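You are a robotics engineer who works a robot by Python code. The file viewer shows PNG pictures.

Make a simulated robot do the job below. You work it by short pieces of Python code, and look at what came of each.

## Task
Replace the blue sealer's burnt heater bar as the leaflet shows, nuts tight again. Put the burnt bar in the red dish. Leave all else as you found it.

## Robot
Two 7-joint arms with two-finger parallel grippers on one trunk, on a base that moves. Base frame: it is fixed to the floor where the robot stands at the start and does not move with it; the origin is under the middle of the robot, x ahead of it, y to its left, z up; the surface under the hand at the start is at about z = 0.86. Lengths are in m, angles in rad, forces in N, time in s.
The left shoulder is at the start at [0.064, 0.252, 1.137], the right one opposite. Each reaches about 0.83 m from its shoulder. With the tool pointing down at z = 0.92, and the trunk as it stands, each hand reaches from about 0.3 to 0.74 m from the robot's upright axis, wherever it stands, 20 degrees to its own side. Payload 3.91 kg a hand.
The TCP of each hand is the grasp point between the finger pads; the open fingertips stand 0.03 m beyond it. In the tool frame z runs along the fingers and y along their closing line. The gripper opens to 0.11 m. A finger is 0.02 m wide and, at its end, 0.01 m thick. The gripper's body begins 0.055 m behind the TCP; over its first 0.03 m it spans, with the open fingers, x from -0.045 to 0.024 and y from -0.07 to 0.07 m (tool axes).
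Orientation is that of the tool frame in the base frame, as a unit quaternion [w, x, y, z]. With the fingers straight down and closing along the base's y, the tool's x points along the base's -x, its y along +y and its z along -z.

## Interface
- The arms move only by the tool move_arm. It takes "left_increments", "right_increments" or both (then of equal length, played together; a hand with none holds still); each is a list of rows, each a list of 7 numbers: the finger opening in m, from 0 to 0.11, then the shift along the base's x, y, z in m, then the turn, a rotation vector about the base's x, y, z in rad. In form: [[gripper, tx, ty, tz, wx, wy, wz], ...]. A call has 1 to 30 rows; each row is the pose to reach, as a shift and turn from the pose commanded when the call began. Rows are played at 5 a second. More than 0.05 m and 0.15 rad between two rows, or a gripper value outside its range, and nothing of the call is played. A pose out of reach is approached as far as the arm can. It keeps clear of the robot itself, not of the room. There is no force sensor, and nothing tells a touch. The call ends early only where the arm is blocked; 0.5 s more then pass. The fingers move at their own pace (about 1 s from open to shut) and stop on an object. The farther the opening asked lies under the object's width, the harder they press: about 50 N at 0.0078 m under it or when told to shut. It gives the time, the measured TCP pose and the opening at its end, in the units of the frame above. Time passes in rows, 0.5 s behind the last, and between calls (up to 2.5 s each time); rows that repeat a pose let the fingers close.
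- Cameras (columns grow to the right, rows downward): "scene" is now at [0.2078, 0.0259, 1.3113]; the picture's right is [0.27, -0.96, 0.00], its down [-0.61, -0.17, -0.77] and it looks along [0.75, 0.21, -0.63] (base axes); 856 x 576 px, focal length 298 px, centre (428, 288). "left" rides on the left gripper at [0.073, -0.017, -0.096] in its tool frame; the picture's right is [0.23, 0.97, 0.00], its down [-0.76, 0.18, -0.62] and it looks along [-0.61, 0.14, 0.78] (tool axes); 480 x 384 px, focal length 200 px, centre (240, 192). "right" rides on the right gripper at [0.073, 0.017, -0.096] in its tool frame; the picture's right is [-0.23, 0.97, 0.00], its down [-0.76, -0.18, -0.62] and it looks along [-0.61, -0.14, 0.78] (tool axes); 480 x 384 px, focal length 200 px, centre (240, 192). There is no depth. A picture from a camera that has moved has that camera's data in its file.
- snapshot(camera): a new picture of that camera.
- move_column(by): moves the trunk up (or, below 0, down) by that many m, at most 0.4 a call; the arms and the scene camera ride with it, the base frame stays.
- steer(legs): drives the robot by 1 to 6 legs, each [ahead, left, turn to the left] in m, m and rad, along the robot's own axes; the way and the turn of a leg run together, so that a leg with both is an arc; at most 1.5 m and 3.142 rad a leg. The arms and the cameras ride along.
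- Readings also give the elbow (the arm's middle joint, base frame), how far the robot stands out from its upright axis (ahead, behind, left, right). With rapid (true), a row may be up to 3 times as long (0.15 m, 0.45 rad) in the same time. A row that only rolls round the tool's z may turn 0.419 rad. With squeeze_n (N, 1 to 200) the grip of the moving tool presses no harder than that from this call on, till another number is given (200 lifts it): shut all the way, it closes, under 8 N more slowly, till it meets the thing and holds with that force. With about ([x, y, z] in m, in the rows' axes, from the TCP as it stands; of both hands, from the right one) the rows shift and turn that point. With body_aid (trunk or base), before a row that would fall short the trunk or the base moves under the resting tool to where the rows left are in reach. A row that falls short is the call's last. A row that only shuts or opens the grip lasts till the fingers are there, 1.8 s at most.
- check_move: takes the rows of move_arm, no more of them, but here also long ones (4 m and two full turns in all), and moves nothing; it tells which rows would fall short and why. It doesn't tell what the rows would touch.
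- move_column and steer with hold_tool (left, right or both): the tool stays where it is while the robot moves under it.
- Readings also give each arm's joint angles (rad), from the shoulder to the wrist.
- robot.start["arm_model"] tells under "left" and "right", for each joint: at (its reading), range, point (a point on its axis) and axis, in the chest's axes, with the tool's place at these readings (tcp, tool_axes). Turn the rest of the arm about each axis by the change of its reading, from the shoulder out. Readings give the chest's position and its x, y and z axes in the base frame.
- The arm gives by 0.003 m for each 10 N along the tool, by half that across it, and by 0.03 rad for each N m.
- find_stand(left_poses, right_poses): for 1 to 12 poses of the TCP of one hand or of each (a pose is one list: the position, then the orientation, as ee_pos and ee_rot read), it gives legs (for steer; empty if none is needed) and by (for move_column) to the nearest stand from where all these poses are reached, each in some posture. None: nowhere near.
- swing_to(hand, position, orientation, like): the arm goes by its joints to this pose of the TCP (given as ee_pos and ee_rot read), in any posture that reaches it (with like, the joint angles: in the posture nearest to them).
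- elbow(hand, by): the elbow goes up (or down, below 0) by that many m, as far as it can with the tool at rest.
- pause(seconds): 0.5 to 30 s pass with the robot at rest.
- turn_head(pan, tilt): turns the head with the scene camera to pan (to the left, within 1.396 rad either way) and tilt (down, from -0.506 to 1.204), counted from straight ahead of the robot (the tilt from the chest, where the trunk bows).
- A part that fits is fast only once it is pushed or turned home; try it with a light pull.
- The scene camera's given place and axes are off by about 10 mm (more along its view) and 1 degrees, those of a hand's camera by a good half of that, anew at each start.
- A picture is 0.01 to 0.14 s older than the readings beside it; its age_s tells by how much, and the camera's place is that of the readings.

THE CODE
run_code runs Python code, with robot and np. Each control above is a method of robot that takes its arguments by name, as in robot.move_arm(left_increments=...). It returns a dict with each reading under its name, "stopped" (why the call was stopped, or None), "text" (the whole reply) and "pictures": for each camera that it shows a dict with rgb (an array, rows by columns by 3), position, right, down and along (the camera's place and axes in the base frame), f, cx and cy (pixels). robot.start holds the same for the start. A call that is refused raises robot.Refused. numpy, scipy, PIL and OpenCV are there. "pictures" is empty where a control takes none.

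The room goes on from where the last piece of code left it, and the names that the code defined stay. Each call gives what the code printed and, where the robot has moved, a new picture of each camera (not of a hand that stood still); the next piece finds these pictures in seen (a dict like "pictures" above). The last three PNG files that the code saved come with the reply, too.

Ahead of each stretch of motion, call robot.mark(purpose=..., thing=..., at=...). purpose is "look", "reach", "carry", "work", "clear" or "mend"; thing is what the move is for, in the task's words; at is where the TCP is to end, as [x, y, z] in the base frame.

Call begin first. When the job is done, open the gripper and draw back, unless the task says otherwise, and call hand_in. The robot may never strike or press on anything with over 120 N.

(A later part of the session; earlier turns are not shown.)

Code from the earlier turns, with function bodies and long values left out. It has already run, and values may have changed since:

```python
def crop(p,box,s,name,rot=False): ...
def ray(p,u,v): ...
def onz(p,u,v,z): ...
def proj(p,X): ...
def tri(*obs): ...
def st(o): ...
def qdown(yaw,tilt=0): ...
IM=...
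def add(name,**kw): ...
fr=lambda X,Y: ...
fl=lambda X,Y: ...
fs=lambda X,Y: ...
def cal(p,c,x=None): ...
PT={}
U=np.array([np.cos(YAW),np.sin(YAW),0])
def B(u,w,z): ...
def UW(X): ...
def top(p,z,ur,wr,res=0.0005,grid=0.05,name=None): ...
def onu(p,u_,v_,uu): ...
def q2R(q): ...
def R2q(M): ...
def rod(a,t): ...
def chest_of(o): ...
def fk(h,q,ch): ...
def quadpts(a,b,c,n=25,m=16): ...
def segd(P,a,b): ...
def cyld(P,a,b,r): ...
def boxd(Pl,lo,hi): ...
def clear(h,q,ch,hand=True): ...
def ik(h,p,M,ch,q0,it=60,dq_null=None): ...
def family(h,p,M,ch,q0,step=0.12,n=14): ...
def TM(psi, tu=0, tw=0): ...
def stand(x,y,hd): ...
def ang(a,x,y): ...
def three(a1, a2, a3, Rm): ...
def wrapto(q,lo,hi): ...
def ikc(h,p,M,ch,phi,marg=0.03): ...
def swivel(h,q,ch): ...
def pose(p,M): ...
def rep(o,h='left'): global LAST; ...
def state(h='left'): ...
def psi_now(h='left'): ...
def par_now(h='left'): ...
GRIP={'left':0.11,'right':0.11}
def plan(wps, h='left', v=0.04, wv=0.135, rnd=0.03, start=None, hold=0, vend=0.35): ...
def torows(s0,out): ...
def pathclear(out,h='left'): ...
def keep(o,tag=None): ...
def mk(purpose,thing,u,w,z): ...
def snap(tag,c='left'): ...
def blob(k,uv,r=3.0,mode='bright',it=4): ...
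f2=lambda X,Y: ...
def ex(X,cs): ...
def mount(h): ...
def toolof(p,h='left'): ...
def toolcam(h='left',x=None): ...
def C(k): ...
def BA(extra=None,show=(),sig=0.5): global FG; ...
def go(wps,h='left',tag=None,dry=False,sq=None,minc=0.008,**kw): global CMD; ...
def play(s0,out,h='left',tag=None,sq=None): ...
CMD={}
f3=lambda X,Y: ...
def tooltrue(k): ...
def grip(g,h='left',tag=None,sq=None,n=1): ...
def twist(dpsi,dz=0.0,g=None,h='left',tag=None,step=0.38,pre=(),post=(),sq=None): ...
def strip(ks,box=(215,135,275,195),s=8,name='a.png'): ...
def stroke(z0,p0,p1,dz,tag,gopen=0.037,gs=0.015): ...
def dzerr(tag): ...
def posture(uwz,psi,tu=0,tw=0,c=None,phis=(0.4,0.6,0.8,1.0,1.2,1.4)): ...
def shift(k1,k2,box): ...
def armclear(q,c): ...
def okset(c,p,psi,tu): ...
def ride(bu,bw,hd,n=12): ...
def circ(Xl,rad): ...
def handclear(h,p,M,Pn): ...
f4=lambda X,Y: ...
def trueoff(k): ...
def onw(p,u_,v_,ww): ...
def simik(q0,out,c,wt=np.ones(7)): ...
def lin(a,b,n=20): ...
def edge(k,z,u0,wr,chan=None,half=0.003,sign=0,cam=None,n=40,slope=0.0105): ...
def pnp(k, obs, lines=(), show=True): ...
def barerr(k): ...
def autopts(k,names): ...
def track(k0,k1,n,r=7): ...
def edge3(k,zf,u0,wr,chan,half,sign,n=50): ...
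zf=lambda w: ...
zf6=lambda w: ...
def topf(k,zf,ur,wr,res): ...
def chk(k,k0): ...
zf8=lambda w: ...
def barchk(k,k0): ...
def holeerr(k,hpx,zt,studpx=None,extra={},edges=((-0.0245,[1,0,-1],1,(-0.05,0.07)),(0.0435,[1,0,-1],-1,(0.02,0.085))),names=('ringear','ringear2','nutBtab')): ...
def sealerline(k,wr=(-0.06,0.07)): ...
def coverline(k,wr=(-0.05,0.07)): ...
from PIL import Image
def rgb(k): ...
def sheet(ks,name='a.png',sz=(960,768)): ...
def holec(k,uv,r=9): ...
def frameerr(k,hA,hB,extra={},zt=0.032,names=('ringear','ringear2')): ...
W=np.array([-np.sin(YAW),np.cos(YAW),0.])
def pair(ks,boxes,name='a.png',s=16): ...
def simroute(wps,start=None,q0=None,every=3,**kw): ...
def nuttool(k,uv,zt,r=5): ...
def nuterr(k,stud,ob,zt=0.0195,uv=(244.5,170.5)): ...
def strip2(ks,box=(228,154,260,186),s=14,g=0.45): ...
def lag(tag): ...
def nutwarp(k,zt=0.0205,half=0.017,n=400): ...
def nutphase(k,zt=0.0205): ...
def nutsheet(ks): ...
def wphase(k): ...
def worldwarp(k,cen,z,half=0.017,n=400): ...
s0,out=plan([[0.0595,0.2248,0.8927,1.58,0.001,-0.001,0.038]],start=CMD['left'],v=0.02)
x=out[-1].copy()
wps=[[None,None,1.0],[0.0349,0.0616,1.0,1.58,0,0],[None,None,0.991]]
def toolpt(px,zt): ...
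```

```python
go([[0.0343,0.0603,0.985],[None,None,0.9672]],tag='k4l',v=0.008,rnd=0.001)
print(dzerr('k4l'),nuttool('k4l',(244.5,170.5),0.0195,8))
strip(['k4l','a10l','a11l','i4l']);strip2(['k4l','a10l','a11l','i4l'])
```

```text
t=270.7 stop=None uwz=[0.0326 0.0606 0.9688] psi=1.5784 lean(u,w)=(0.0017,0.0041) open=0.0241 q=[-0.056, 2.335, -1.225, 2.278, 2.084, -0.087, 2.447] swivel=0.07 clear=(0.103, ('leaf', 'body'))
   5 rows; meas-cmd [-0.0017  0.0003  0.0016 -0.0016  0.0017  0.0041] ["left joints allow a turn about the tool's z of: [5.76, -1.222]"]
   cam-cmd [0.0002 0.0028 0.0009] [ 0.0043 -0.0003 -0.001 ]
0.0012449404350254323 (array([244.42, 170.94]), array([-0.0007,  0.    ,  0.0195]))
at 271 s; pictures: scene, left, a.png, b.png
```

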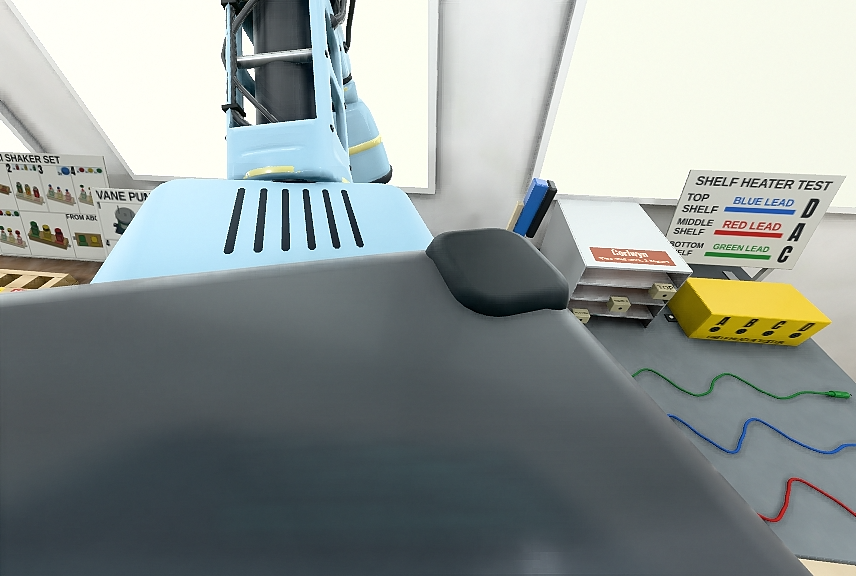

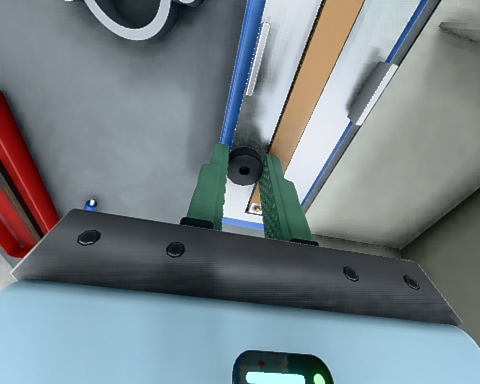

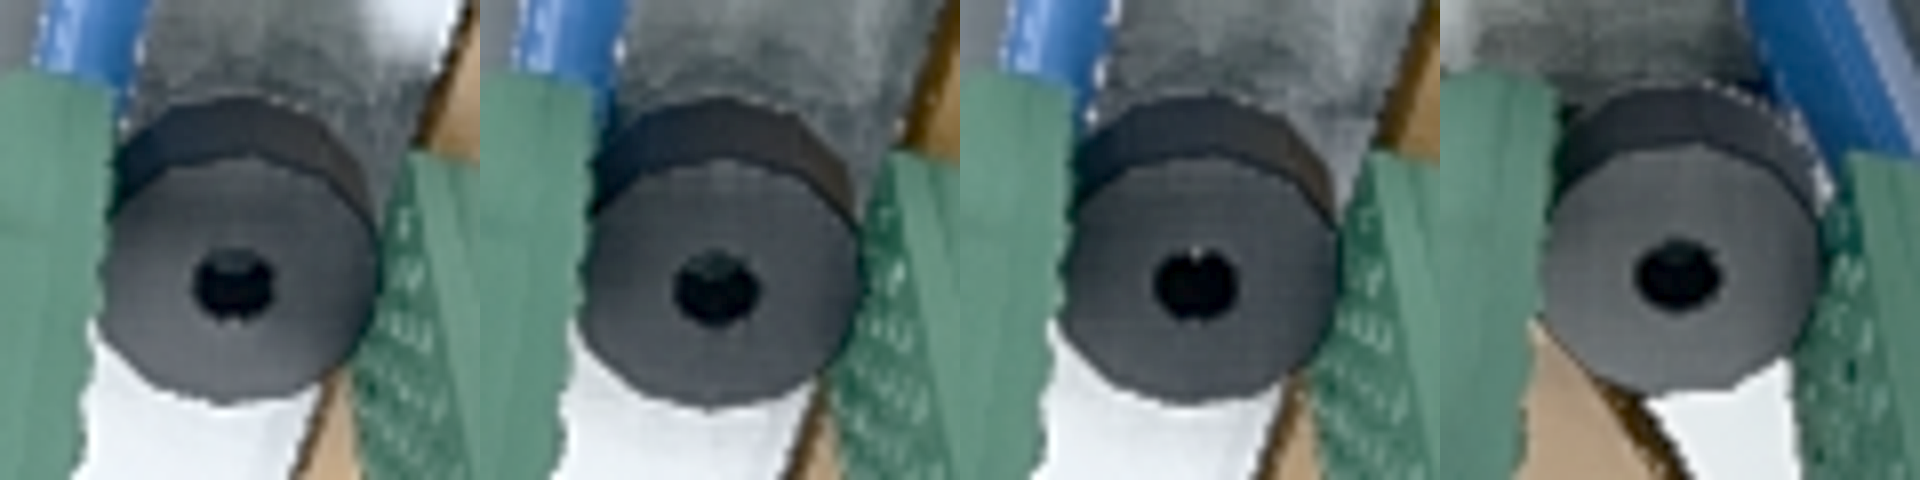

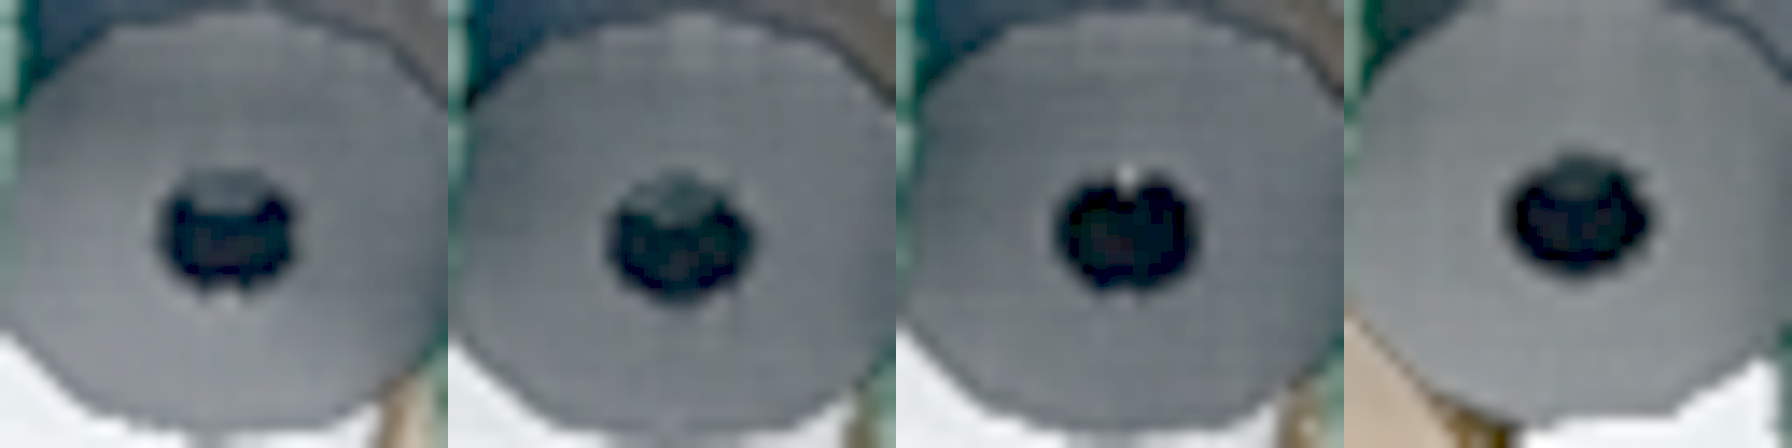

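```python
def twist2(dpsi,d=(0,0,0),g=None,tag=None,step=0.40,pre=(),post=()):
    h='left';s0=CMD[h].copy();n=1
    while True:
        k=np.arange(n);wt=np.minimum(1,np.minimum(0.45+0.4*k,0.4+0.4*(n-1-k)))
        if wt.sum()*step>=abs(dpsi): break
        n+=1
    s=np.cumsum(wt)/wt.sum();out=[]
    for gg in pre: x=s0.copy();x[6]=gg;out.append(x)
    for t in s:
        x=s0.copy();x[3]+=dpsi*t;x[:3]+=np.array(d)*t;x[6]=GRIP[h] if g is None else g;out.append(x)
    for gg in post: x=out[-1].copy();x[6]=gg;out.append(x)
    pc=pathclear(out,h);assert pc[0]>0.008,pc
    return play(s0,out,h,tag)
mk('work','second nut',0.0353,0.0624,0.9655)
twist2(-4.1-CMD['left'][3],(0.0003,0.0009,-0.0018),tag='k5l')
print(dzerr('k5l'),lag('k5l'),nutphase('k5l'))
strip(['k4l','k5l','i5l','a5l']);strip2(['k4l','k5l','i5l','a5l'])
```

```text
t=274.3 stop=None uwz=[0.0347 0.0603 0.9683] psi=2.1818 lean(u,w)=(0.0038,0.0024) open=0.0239 q=[0.426, 2.251, -1.414, 2.274, 1.595, -0.417, -2.875] swivel=0.44 clear=(0.103, ('leaf', 'body'))
   16 rows; meas-cmd [ 0.0001 -0.0009  0.0029 -0.0014  0.0038  0.0024] ["left joints allow a turn about the tool's z of: [0.0, -6.283]"]
   cam-cmd [-0.0003  0.001   0.0031] [ 0.0025 -0.0005 -0.    ]
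0.0029883257614414793 -0.0007234279101620052 (np.float64(5.0), array([-0.0015,  0.0003,  0.0122]), np.float64(158.1))
at 274 s; pictures: scene, left, a.png, b.png
```

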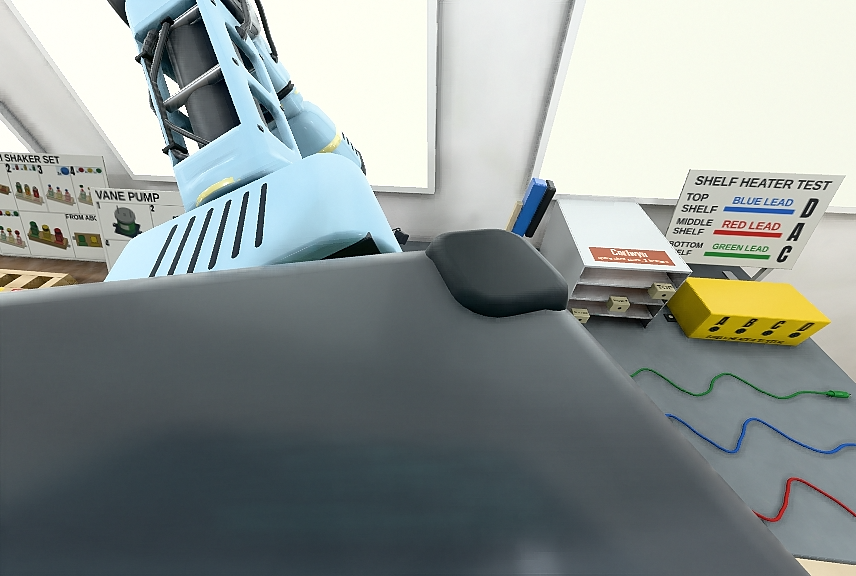

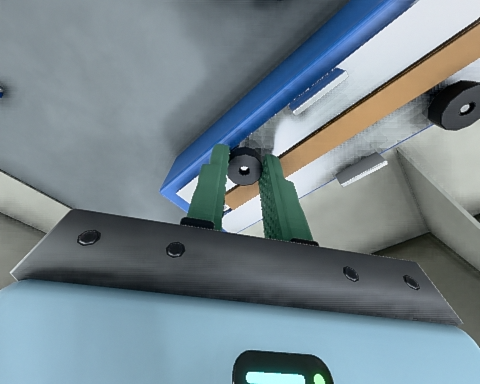

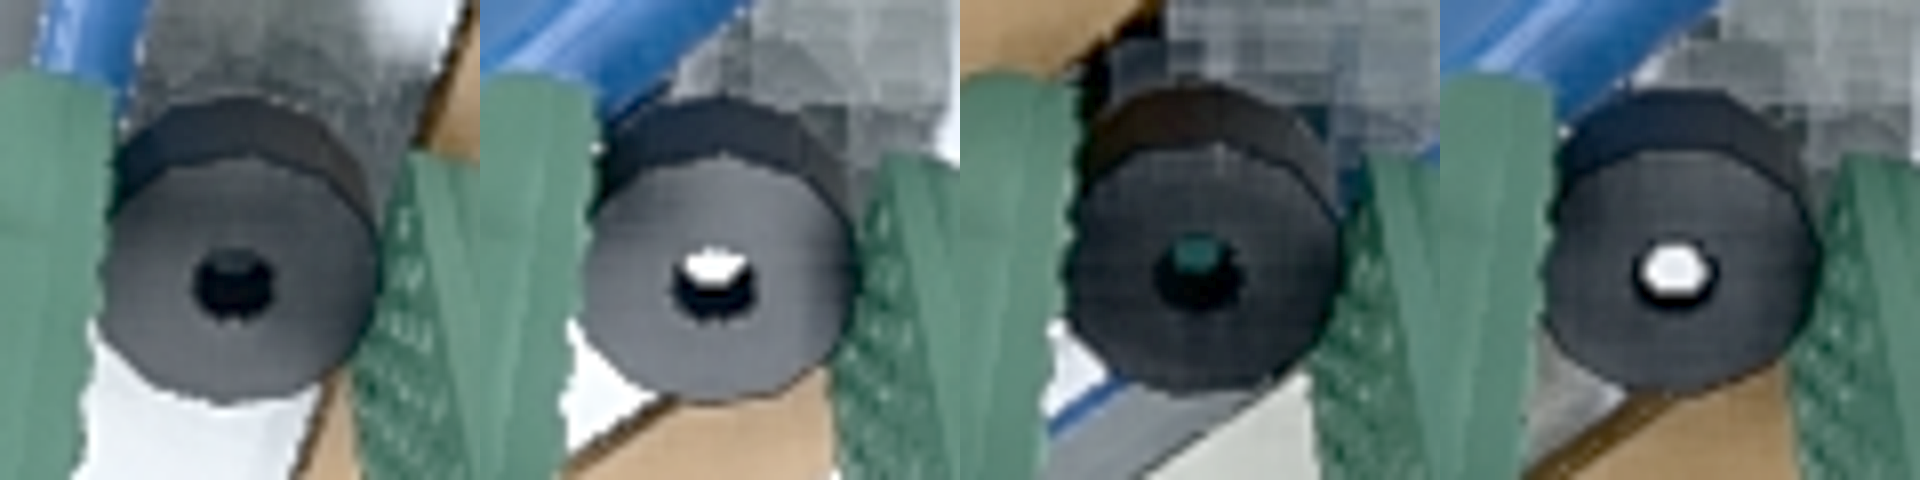

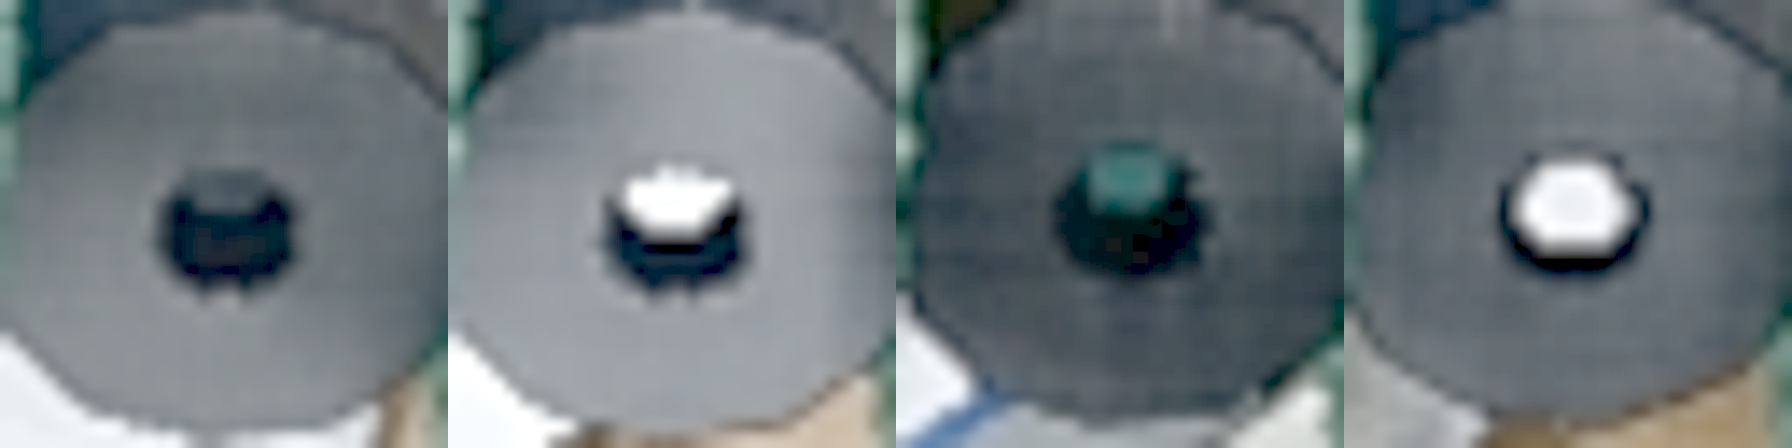

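```python
stroke(0.9674,1.415,-4.1,-0.0009,'k6l');print(dzerr('k6l'),lag('k6l'),nutphase('k6l'))
stroke(0.9668,1.66,-4.1,-0.0009,'k7l');print(dzerr('k7l'),lag('k7l'),nutphase('k7l'))
stroke(0.9663,1.66,-4.1,-0.0009,'k8l');print(dzerr('k8l'),lag('k8l'),nutphase('k8l'))
strip(['k6l','k7l','k8l','a5l']);strip2(['k6l','k7l','k8l','a5l'])
```

```text
t=279.0 stop=None uwz=[0.0346 0.06   0.9686] psi=1.4170 lean(u,w)=(-0.0036,0.0048) open=0.0238 q=[-0.038, 2.328, -1.23, 2.272, 2.059, -0.103, 2.304] swivel=0.09 clear=(0.102, ('leaf', 'body'))
   17 rows; meas-cmd [-0.     -0.0012  0.0012  0.002  -0.0036  0.0048] ["left joints allow a turn about the tool's z of: [5.585, -1.396]"]
t=282.6 stop=None uwz=[0.0359 0.061  0.9681] psi=2.1836 lean(u,w)=(0.0000,0.0000) open=0.0237 q=[0.433, 2.246, -1.419, 2.272, 1.599, -0.422, -2.88] swivel=0.45 clear=(0.104, ('leaf', 'body'))
   16 rows; meas-cmd [ 0.0013 -0.0002  0.0016  0.0004  0.      0.    ] ["left joints allow a turn about the tool's z of: [0.0, -6.283]"]
   cam-cmd [ 0.0014 -0.0002  0.    ] [-0.     -0.0009 -0.0014]
0.0008207909296858995 -0.0004817341742125082 (np.float64(-9.0), array([-0.0014,  0.0003,  0.0122]), np.float64(166.7))
t=287.1 stop=None uwz=[0.0343 0.0606 0.9659] psi=1.6637 lean(u,w)=(-0.0028,0.0029) open=0.0241 q=[-0.056, 2.327, -1.229, 2.271, 2.147, -0.084, 2.466] swivel=0.07 clear=(0.104, ('leaf', 'body'))
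   18 rows; meas-cmd [-0.0003 -0.0006 -0.0009  0.0037 -0.0028  0.0029] ["left joints allow a turn about the tool's z of: [5.76, -1.222]"]
t=290.7 stop=None uwz=[0.0341 0.0608 0.9661] psi=2.1799 lean(u,w)=(-0.0045,0.0004) open=0.0241 q=[0.445, 2.241, -1.424, 2.267, 1.607, -0.433, -2.894] swivel=0.45 clear=(0.104, ('leaf', 'body'))
   16 rows; meas-cmd [-0.0005 -0.0004  0.0002 -0.0032 -0.0045  0.0004] ["left joints allow a turn about the tool's z of: [0.0, -6.283]"]
   cam-cmd [ 0.0003  0.0009 -0.0006] [ 0.0002  0.0063 -0.0031]
-0.00019866756918207606 -0.003150267858599651 (np.float64(-5.4), array([-0.0016,  0.0005,  0.0124]), np.float64(71.5))
t=296.1 stop=None uwz=[0.0339 0.0603 0.9665] psi=1.6593 lean(u,w)=(-0.0027,0.0057) open=0.0227 q=[-0.016, 2.318, -1.239, 2.272, 1.932, -0.113, 2.669] swivel=0.11 clear=(0.104, ('leaf', 'body'))
   18 rows; meas-cmd [-0.0007 -0.0009  0.0002 -0.0007 -0.0027  0.0057] ["left joints allow a turn about the tool's z of: [5.76, -1.222]"]
t=299.7 stop=None uwz=[0.0343 0.0604 0.9661] psi=2.1844 lean(u,w)=(-0.0051,0.0031) open=0.0227 q=[0.449, 2.241, -1.424, 2.269, 1.6, -0.438, -2.882] swivel=0.46 clear=(0.104, ('leaf', 'body'))
   16 rows; meas-cmd [-0.0003 -0.0008  0.0007  0.0012 -0.0051  0.0031] ["left joints allow a turn about the tool's z of: [0.0, -6.283]"]
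   cam-cmd [ 0.0005  0.0007 -0.    ] [0.0018 0.006  0.0012]
0.00032513426430580417 0.0012356927764867634 (np.float64(-7.3), array([-0.0013,  0.0003,  0.0123]), np.float64(164.9))
at 300 s; pictures: scene, a.png, b.png
```

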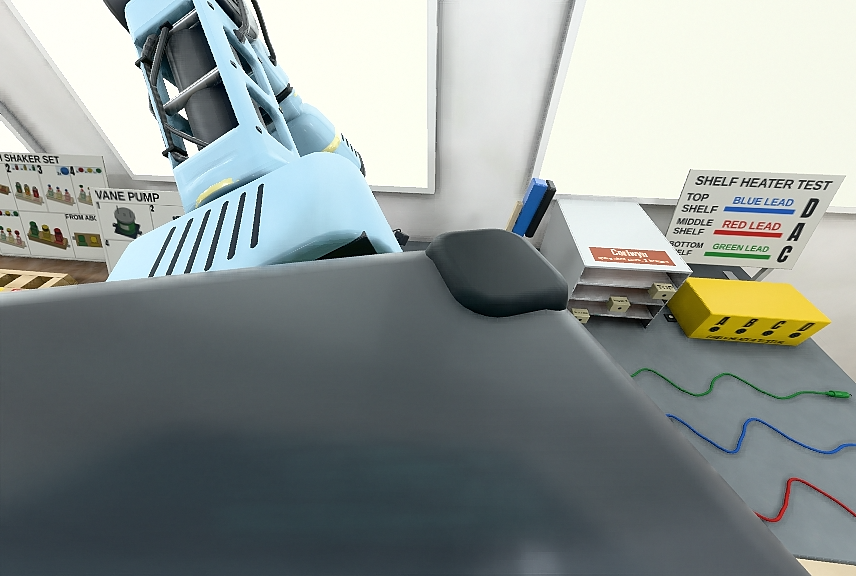

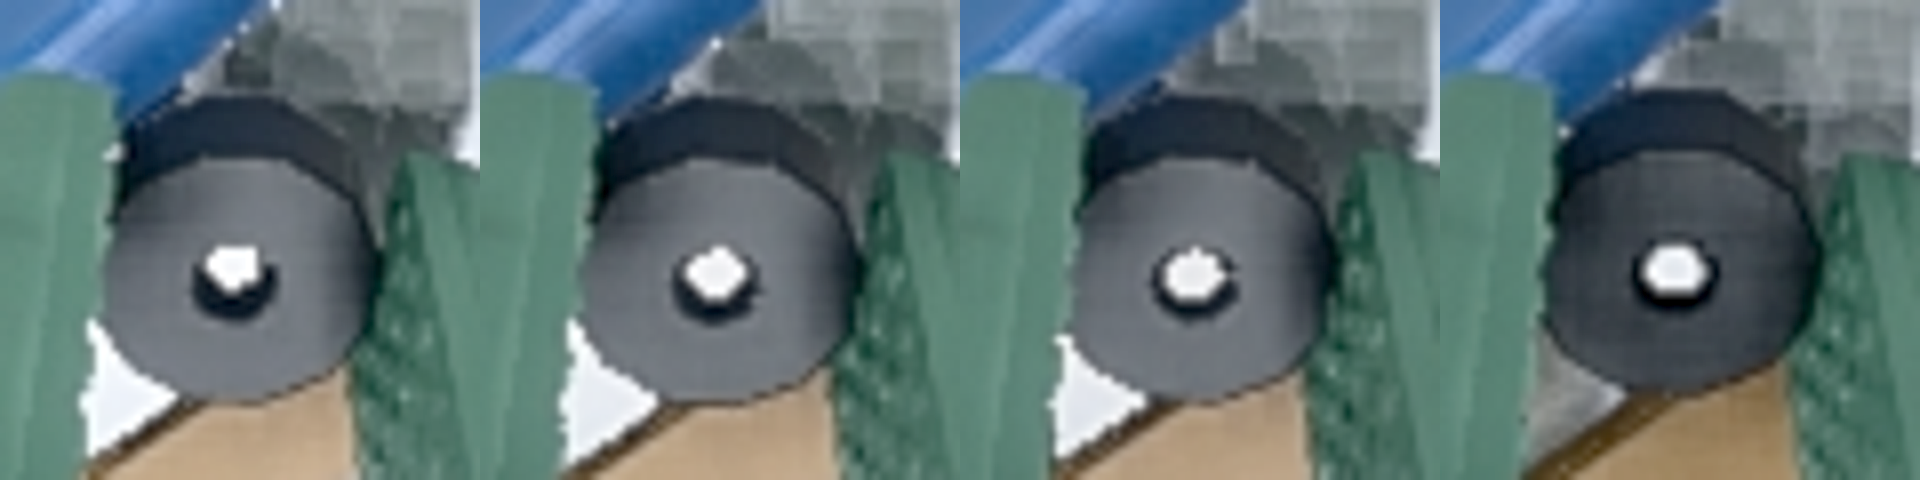

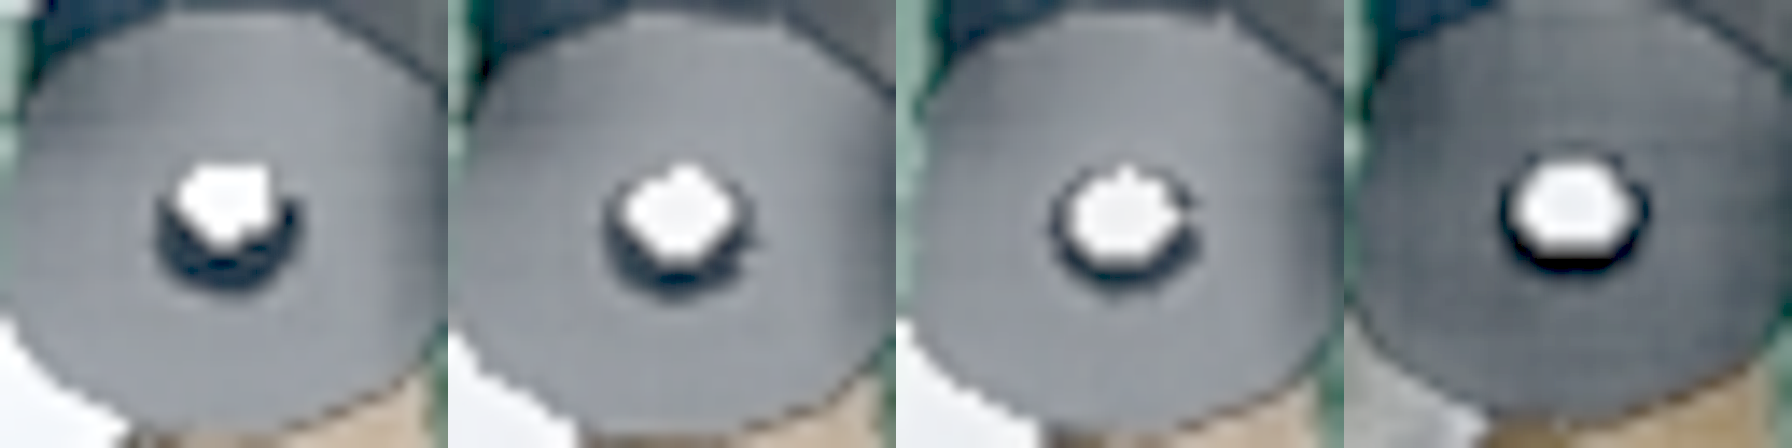

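```python
twist(1.66-CMD['left'][3],0.9658-CMD['left'][2],g=0.037,pre=[0.037],post=[0.015],step=0.41)
twist(-3.4,-0.0005,tag='k9l',step=0.38);print('lag',lag('k9l'),dzerr('k9l'),nutphase('k9l'),wphase('k9l'))
for k in ['a3l','a4l','a5l']: print(k,wphase(k))
nutsheet(['k8l','k9l','a4l']);strip2(['k8l','k9l','j4l','a5l'])
```

```text
t=304.0 stop=None uwz=[0.0337 0.0613 0.9663] psi=1.6621 lean(u,w)=(0.0042,-0.0015) open=0.0239 q=[0.007, 2.313, -1.255, 2.276, 1.845, -0.115, 2.744] swivel=0.12 clear=(0.103, ('leaf', 'body'))
   18 rows; meas-cmd [-0.0009  0.0001  0.0005  0.0021  0.0042 -0.0015] ["left joints allow a turn about the tool's z of: [5.76, -1.222]"]
t=306.6 stop=None uwz=[0.0343 0.0593 0.9664] psi=-1.7345 lean(u,w)=(-0.0041,-0.0079) open=0.0228 q=[0.349, 2.248, -1.386, 2.269, 1.621, -0.367, -0.518] swivel=0.39 clear=(0.102, ('leaf', 'body'))
   11 rows; meas-cmd [-0.0003 -0.0019  0.0011  0.0055 -0.0041 -0.0079] ["left joints allow a turn about the tool's z of: [2.443, -4.538]"]
   cam-cmd [0.0009 0.0006 0.0005] [-0.0077  0.0008  0.0032]
lag 0.00433750308138454 0.0007759264933062671 (np.float64(7.7), array([ 0.0008, -0.0001,  0.0121]), np.float64(68.6)) (np.float64(17.2), np.float64(68.6))
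a3l (np.float64(11.7), np.float64(1216.9))
a4l (np.float64(15.0), np.float64(337.2))
a5l (np.float64(15.2), np.float64(163.4))
at 307 s; pictures: scene, left, a.png, b.png
```

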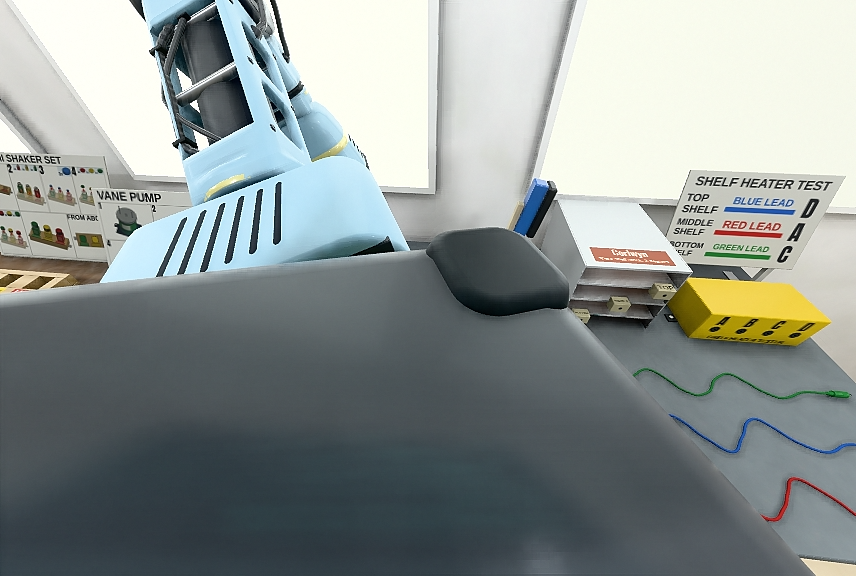

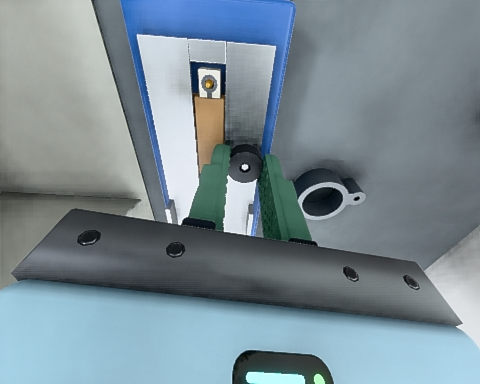

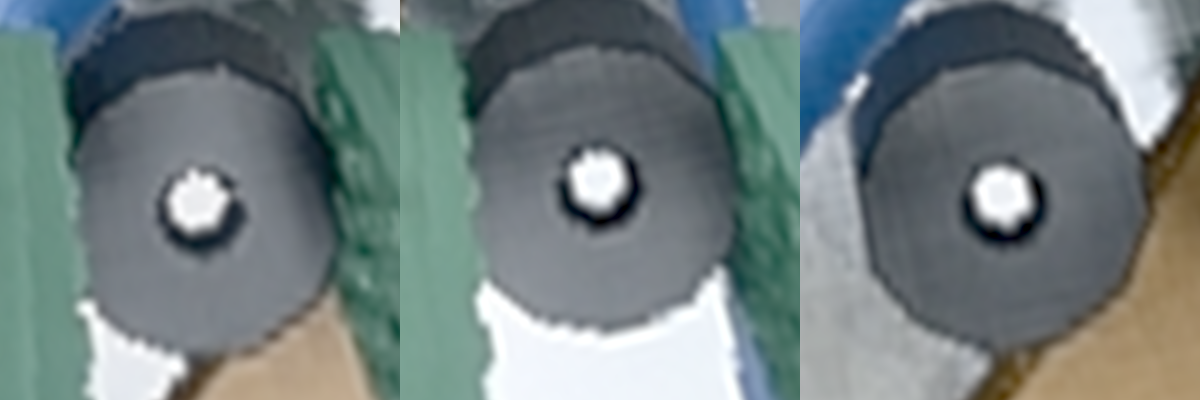

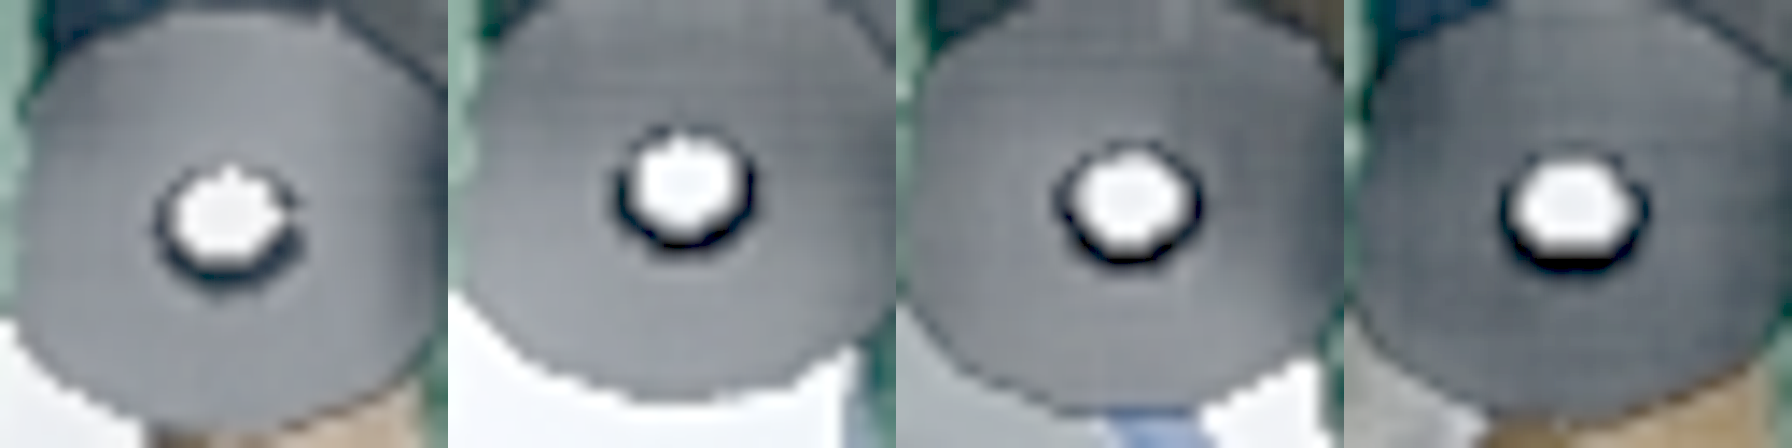

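```python
twist(-0.75,0,tag='k10l',step=0.2);print('lag',lag('k10l'),dzerr('k10l'),nutphase('k10l'),wphase('k10l'))
Image.fromarray(np.hstack([worldwarp(k,(0.0353,0.0624),0.9455) for k in ['a3l','a4l','k9l','k10l']])).save('a.png')
strip2(['k9l','k10l','j4l','a5l'])
```

```text
t=310.9 stop=None uwz=[0.0346 0.0607 0.9658] psi=-2.4813 lean(u,w)=(-0.0097,-0.0025) open=0.0227 q=[0.387, 2.241, -1.403, 2.264, 1.632, -0.394, -1.283] swivel=0.42 clear=(0.107, ('leaf', 'wrist'))
   6 rows; meas-cmd [-0.     -0.0005  0.0005  0.0087 -0.0097 -0.0025] ["left joints allow a turn about the tool's z of: [1.745, -5.411]"]
   cam-cmd [ 0.0003  0.0001 -0.0002] [-0.008   0.0096  0.0112]
lag 0.00993633606560975 0.0001464713949709262 (np.float64(5.8), array([ 0.0005, -0.    ,  0.0121]), np.float64(253.8)) (np.float64(27.8), np.float64(253.8))
at 311 s; pictures: scene, left, a.png, b.png
```

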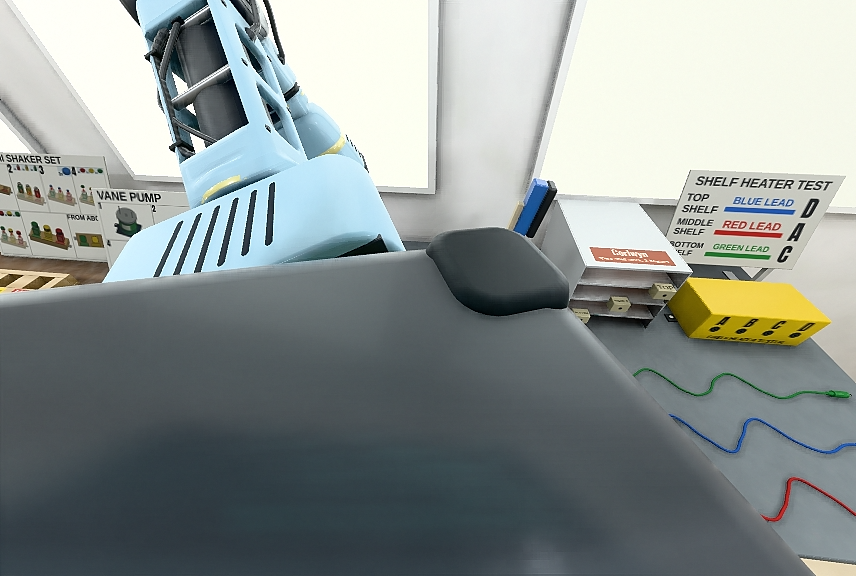

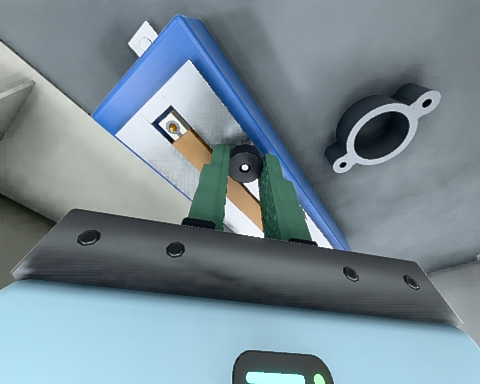

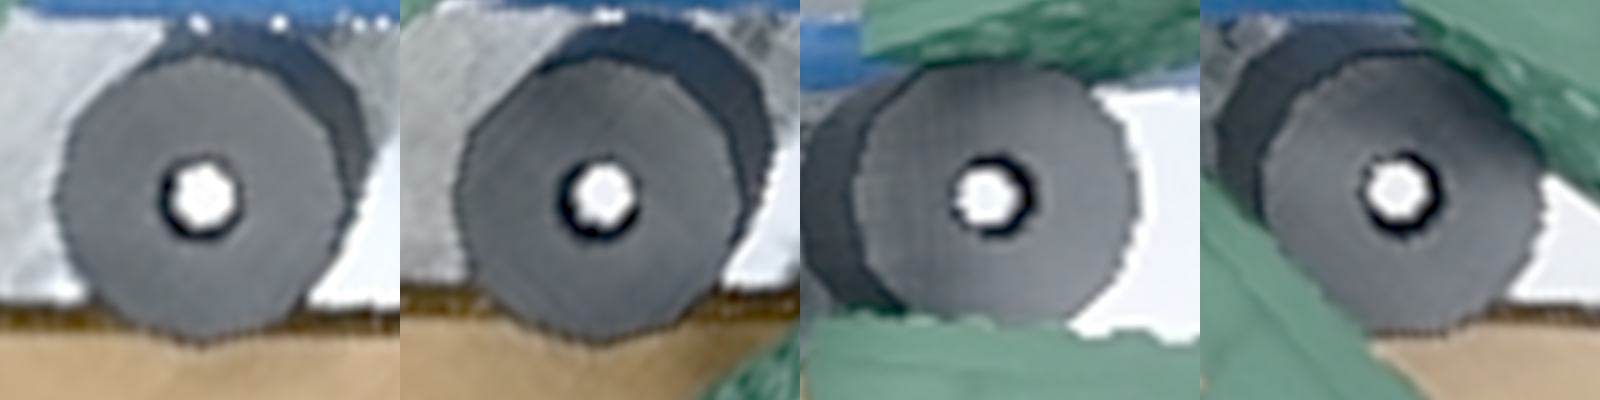

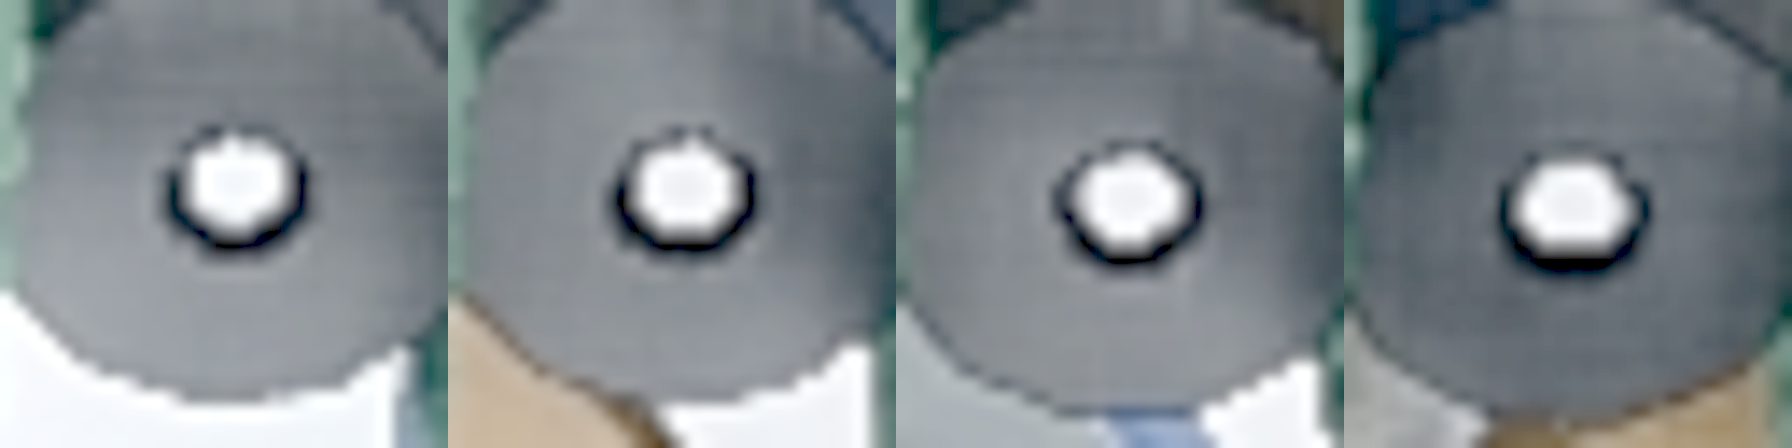

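```python
twist(-0.55,0,tag='k11l',step=0.17);print('lag',lag('k11l'),dzerr('k11l'),nutphase('k11l'),wphase('k11l'))
nutsheet(['k9l','k10l','k11l'])
strip2(['k10l','k11l','j4l','a5l'])
```

```text
t=312.1 stop=None uwz=[0.0358 0.0612 0.9654] psi=-3.0221 lean(u,w)=(-0.0080,0.0001) open=0.0239 q=[0.401, 2.239, -1.407, 2.262, 1.625, -0.41, -1.822] swivel=0.43 clear=(0.108, ('leaf', 'wrist'))
   5 rows; meas-cmd [ 0.0012  0.      0.0001  0.0179 -0.008   0.0001] ["left joints allow a turn about the tool's z of: [1.047, -5.934]"]
   cam-cmd [ 0.0006 -0.0001 -0.0011] [-0.0023  0.0089  0.0165]
lag 0.017212250393237667 -0.0005140493606989871 (np.float64(-1.7), array([-0.0009,  0.0003,  0.0123]), np.float64(117.5)) (np.float64(21.5), np.float64(117.5))
at 312 s; pictures: scene, left, a.png, b.png
```

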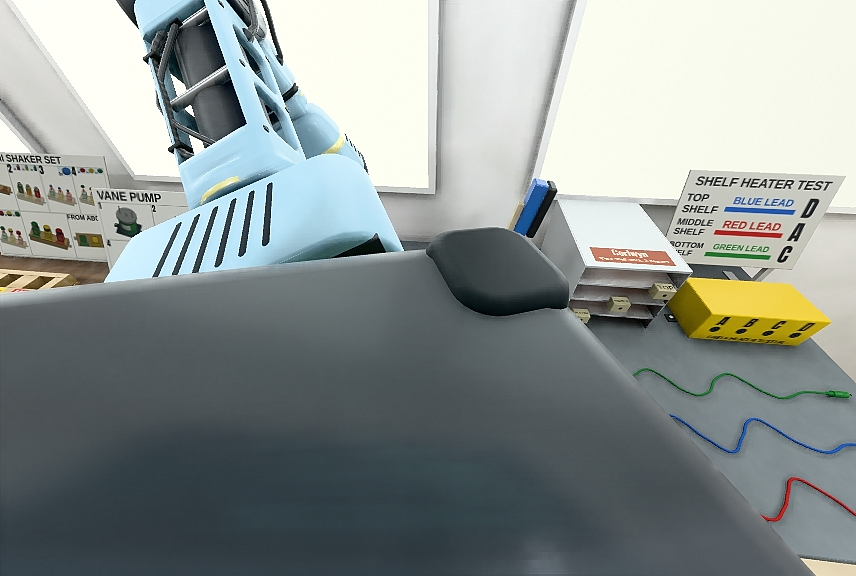

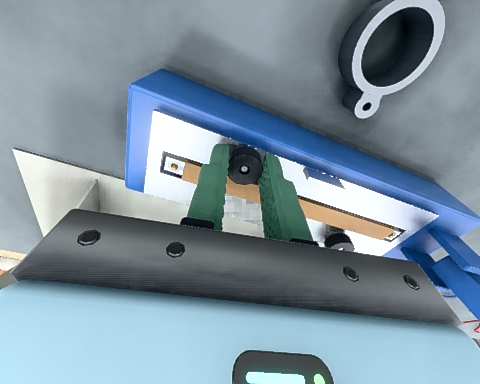

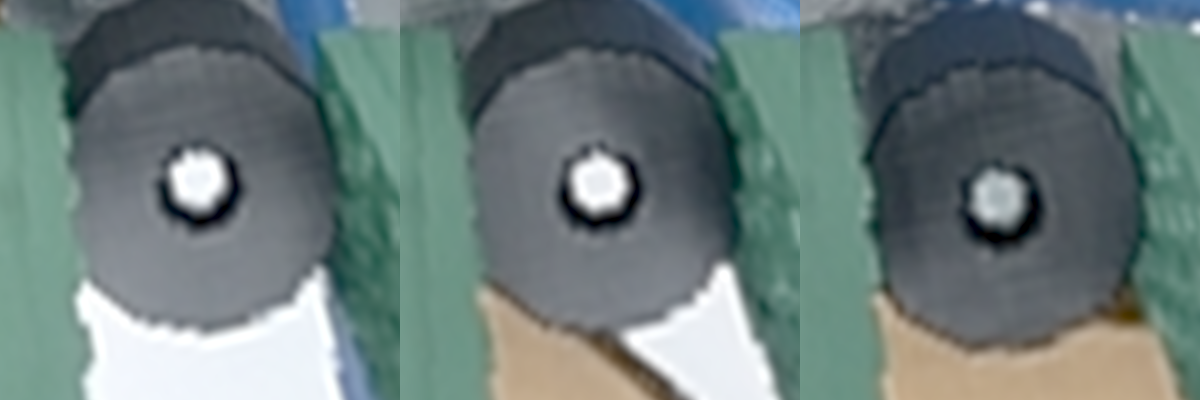

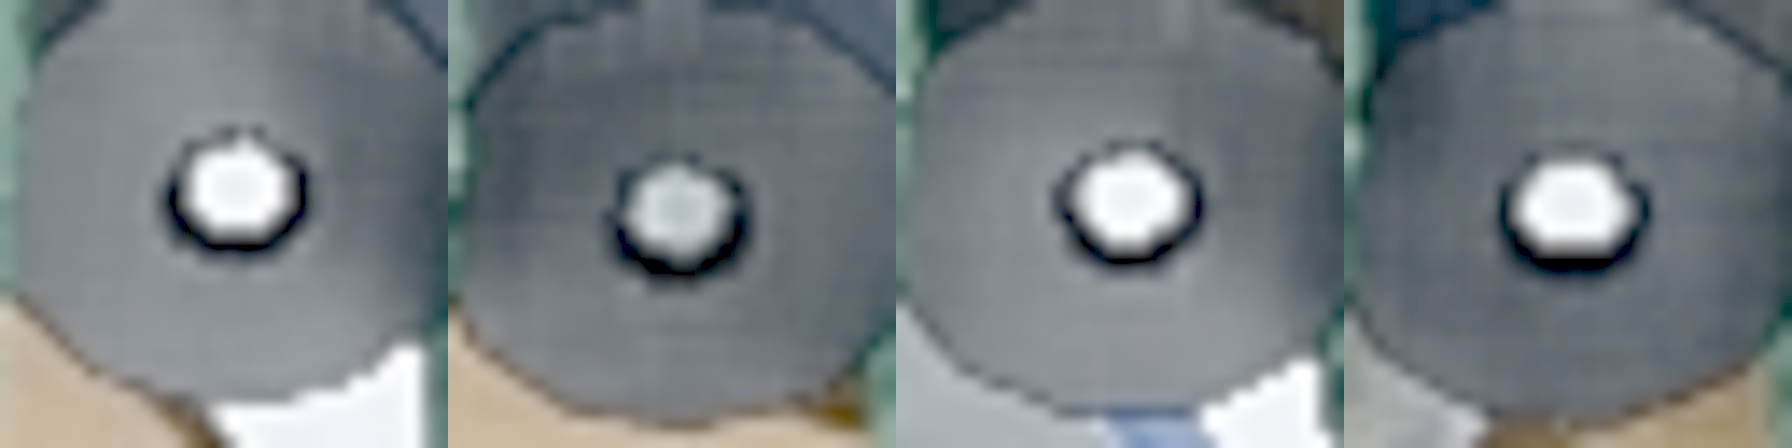

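```python
twist(-0.28,0,tag='k12l',step=0.15);print('lag',lag('k12l'),dzerr('k12l'),nutphase('k12l'),wphase('k12l'))
nutsheet(['k10l','k11l','k12l'])
Image.fromarray(np.hstack([worldwarp(k,(0.0353,0.0624),0.9455) for k in ['a4l','k11l','k12l']])).save('b.png')
```

```text
t=313.2 stop=None uwz=[0.0358 0.061  0.9654] psi=2.9683 lean(u,w)=(-0.0020,0.0003) open=0.024 q=[0.403, 2.241, -1.407, 2.267, 1.6, -0.408, -2.087] swivel=0.43 clear=(0.107, ('leaf', 'wrist'))
   4 rows; meas-cmd [ 0.0012 -0.0002  0.0001  0.0051 -0.002   0.0003] ["left joints allow a turn about the tool's z of: [0.873, -6.109]"]
   cam-cmd [ 0.0012  0.002  -0.0001] [0.     0.0038 0.0071]
lag 0.0060989897829393305 -9.484208299492813e-06 (np.float64(11.0), array([-0.001 ,  0.0002,  0.0122]), np.float64(145.5)) (np.float64(20.8), np.float64(145.5))
at 313 s; pictures: scene, left, a.png, b.png
```

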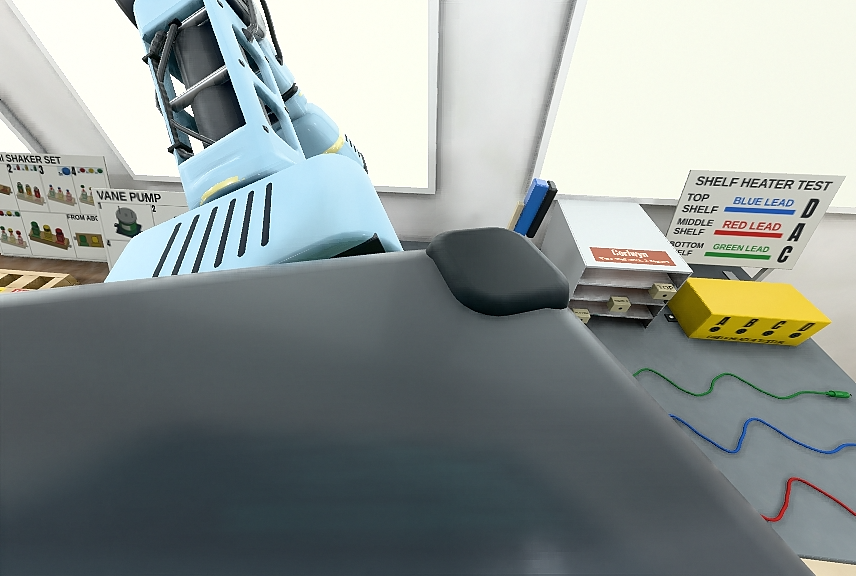

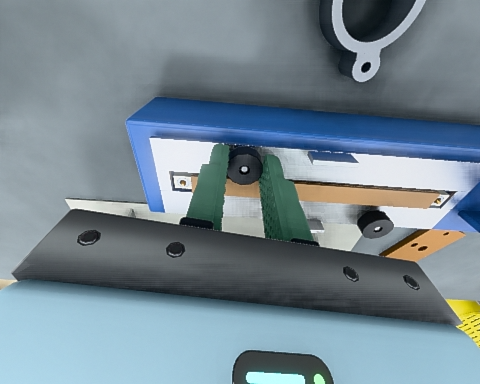

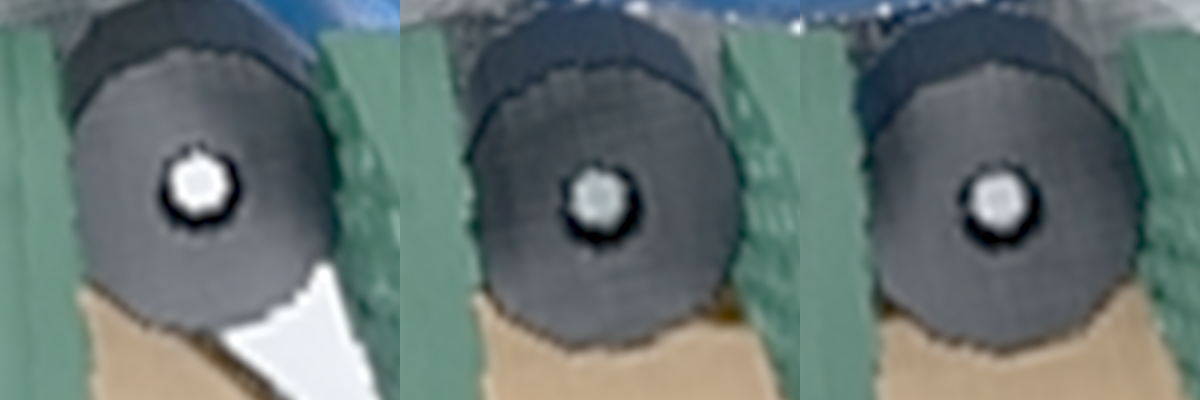

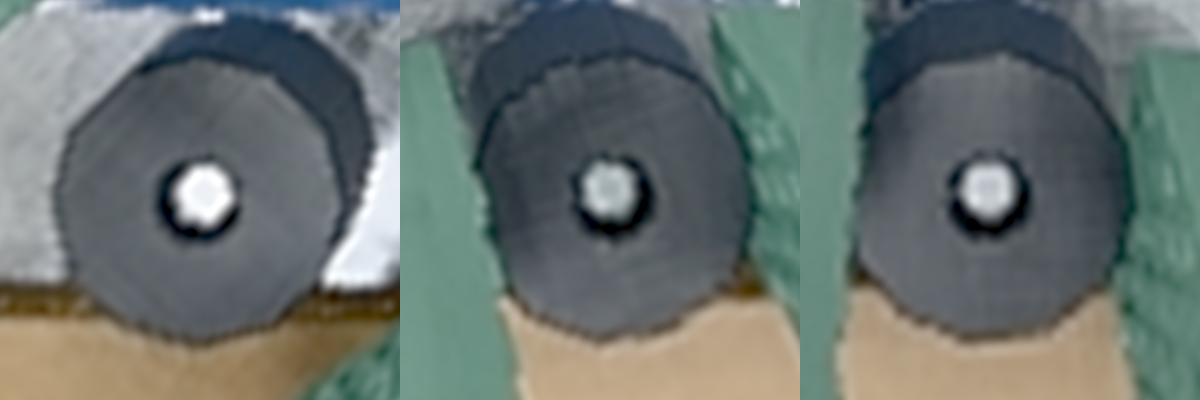

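```python
wps=[[None,None,1.02,None,None,None,0.05],[0.09,0.075,1.13,None,None,None,0.08]]
simroute(wps)
mk('clear','second nut',0.09,0.075,1.13)
grip(0.04)
go(wps,tag='z1l')
Image.fromarray(rgb('z1l')).resize((1440,1152),Image.LANCZOS).save('a.png')
```

```text
6 rows; worst (0.108, ('leaf', 'wrist')) [ 0.035  0.061  0.985 -3.32 ] end q [ 0.68  2.54 -1.22  2.1   2.19 -0.95 -2.67] swivel 0.73 q7 range [-2.67 -2.19]
t=313.7 stop=None uwz=[0.0358 0.0611 0.9655] psi=2.9623 lean(u,w)=(-0.0020,0.0003) open=0.0403 q=[0.403, 2.241, -1.407, 2.267, 1.6, -0.41, -2.096] swivel=0.43 clear=(0.107, ('leaf', 'wrist'))
   1 rows; meas-cmd [ 0.0012 -0.0001  0.0002 -0.0009 -0.002   0.0003] ["left joints allow a turn about the tool's z of: [0.873, -6.109]"]
t=315.3 stop=None uwz=[0.0901 0.0746 1.1317] psi=2.9563 lean(u,w)=(-0.0023,-0.0016) open=0.08 q=[0.922, 2.475, -1.222, 2.101, 2.018, -1.141, -2.543] swivel=0.98 clear=(0.129, ('leaf', 'upper'))
   6 rows; meas-cmd [ 0.0001 -0.0004  0.0017 -0.0069 -0.0023 -0.0016] ["left joints allow a turn about the tool's z of: [0.524, -5.585]"]
   cam-cmd [0.0015 0.0008 0.0005] [-0.0021  0.0023 -0.0035]
at 315 s; pictures: scene, left, a.png
```

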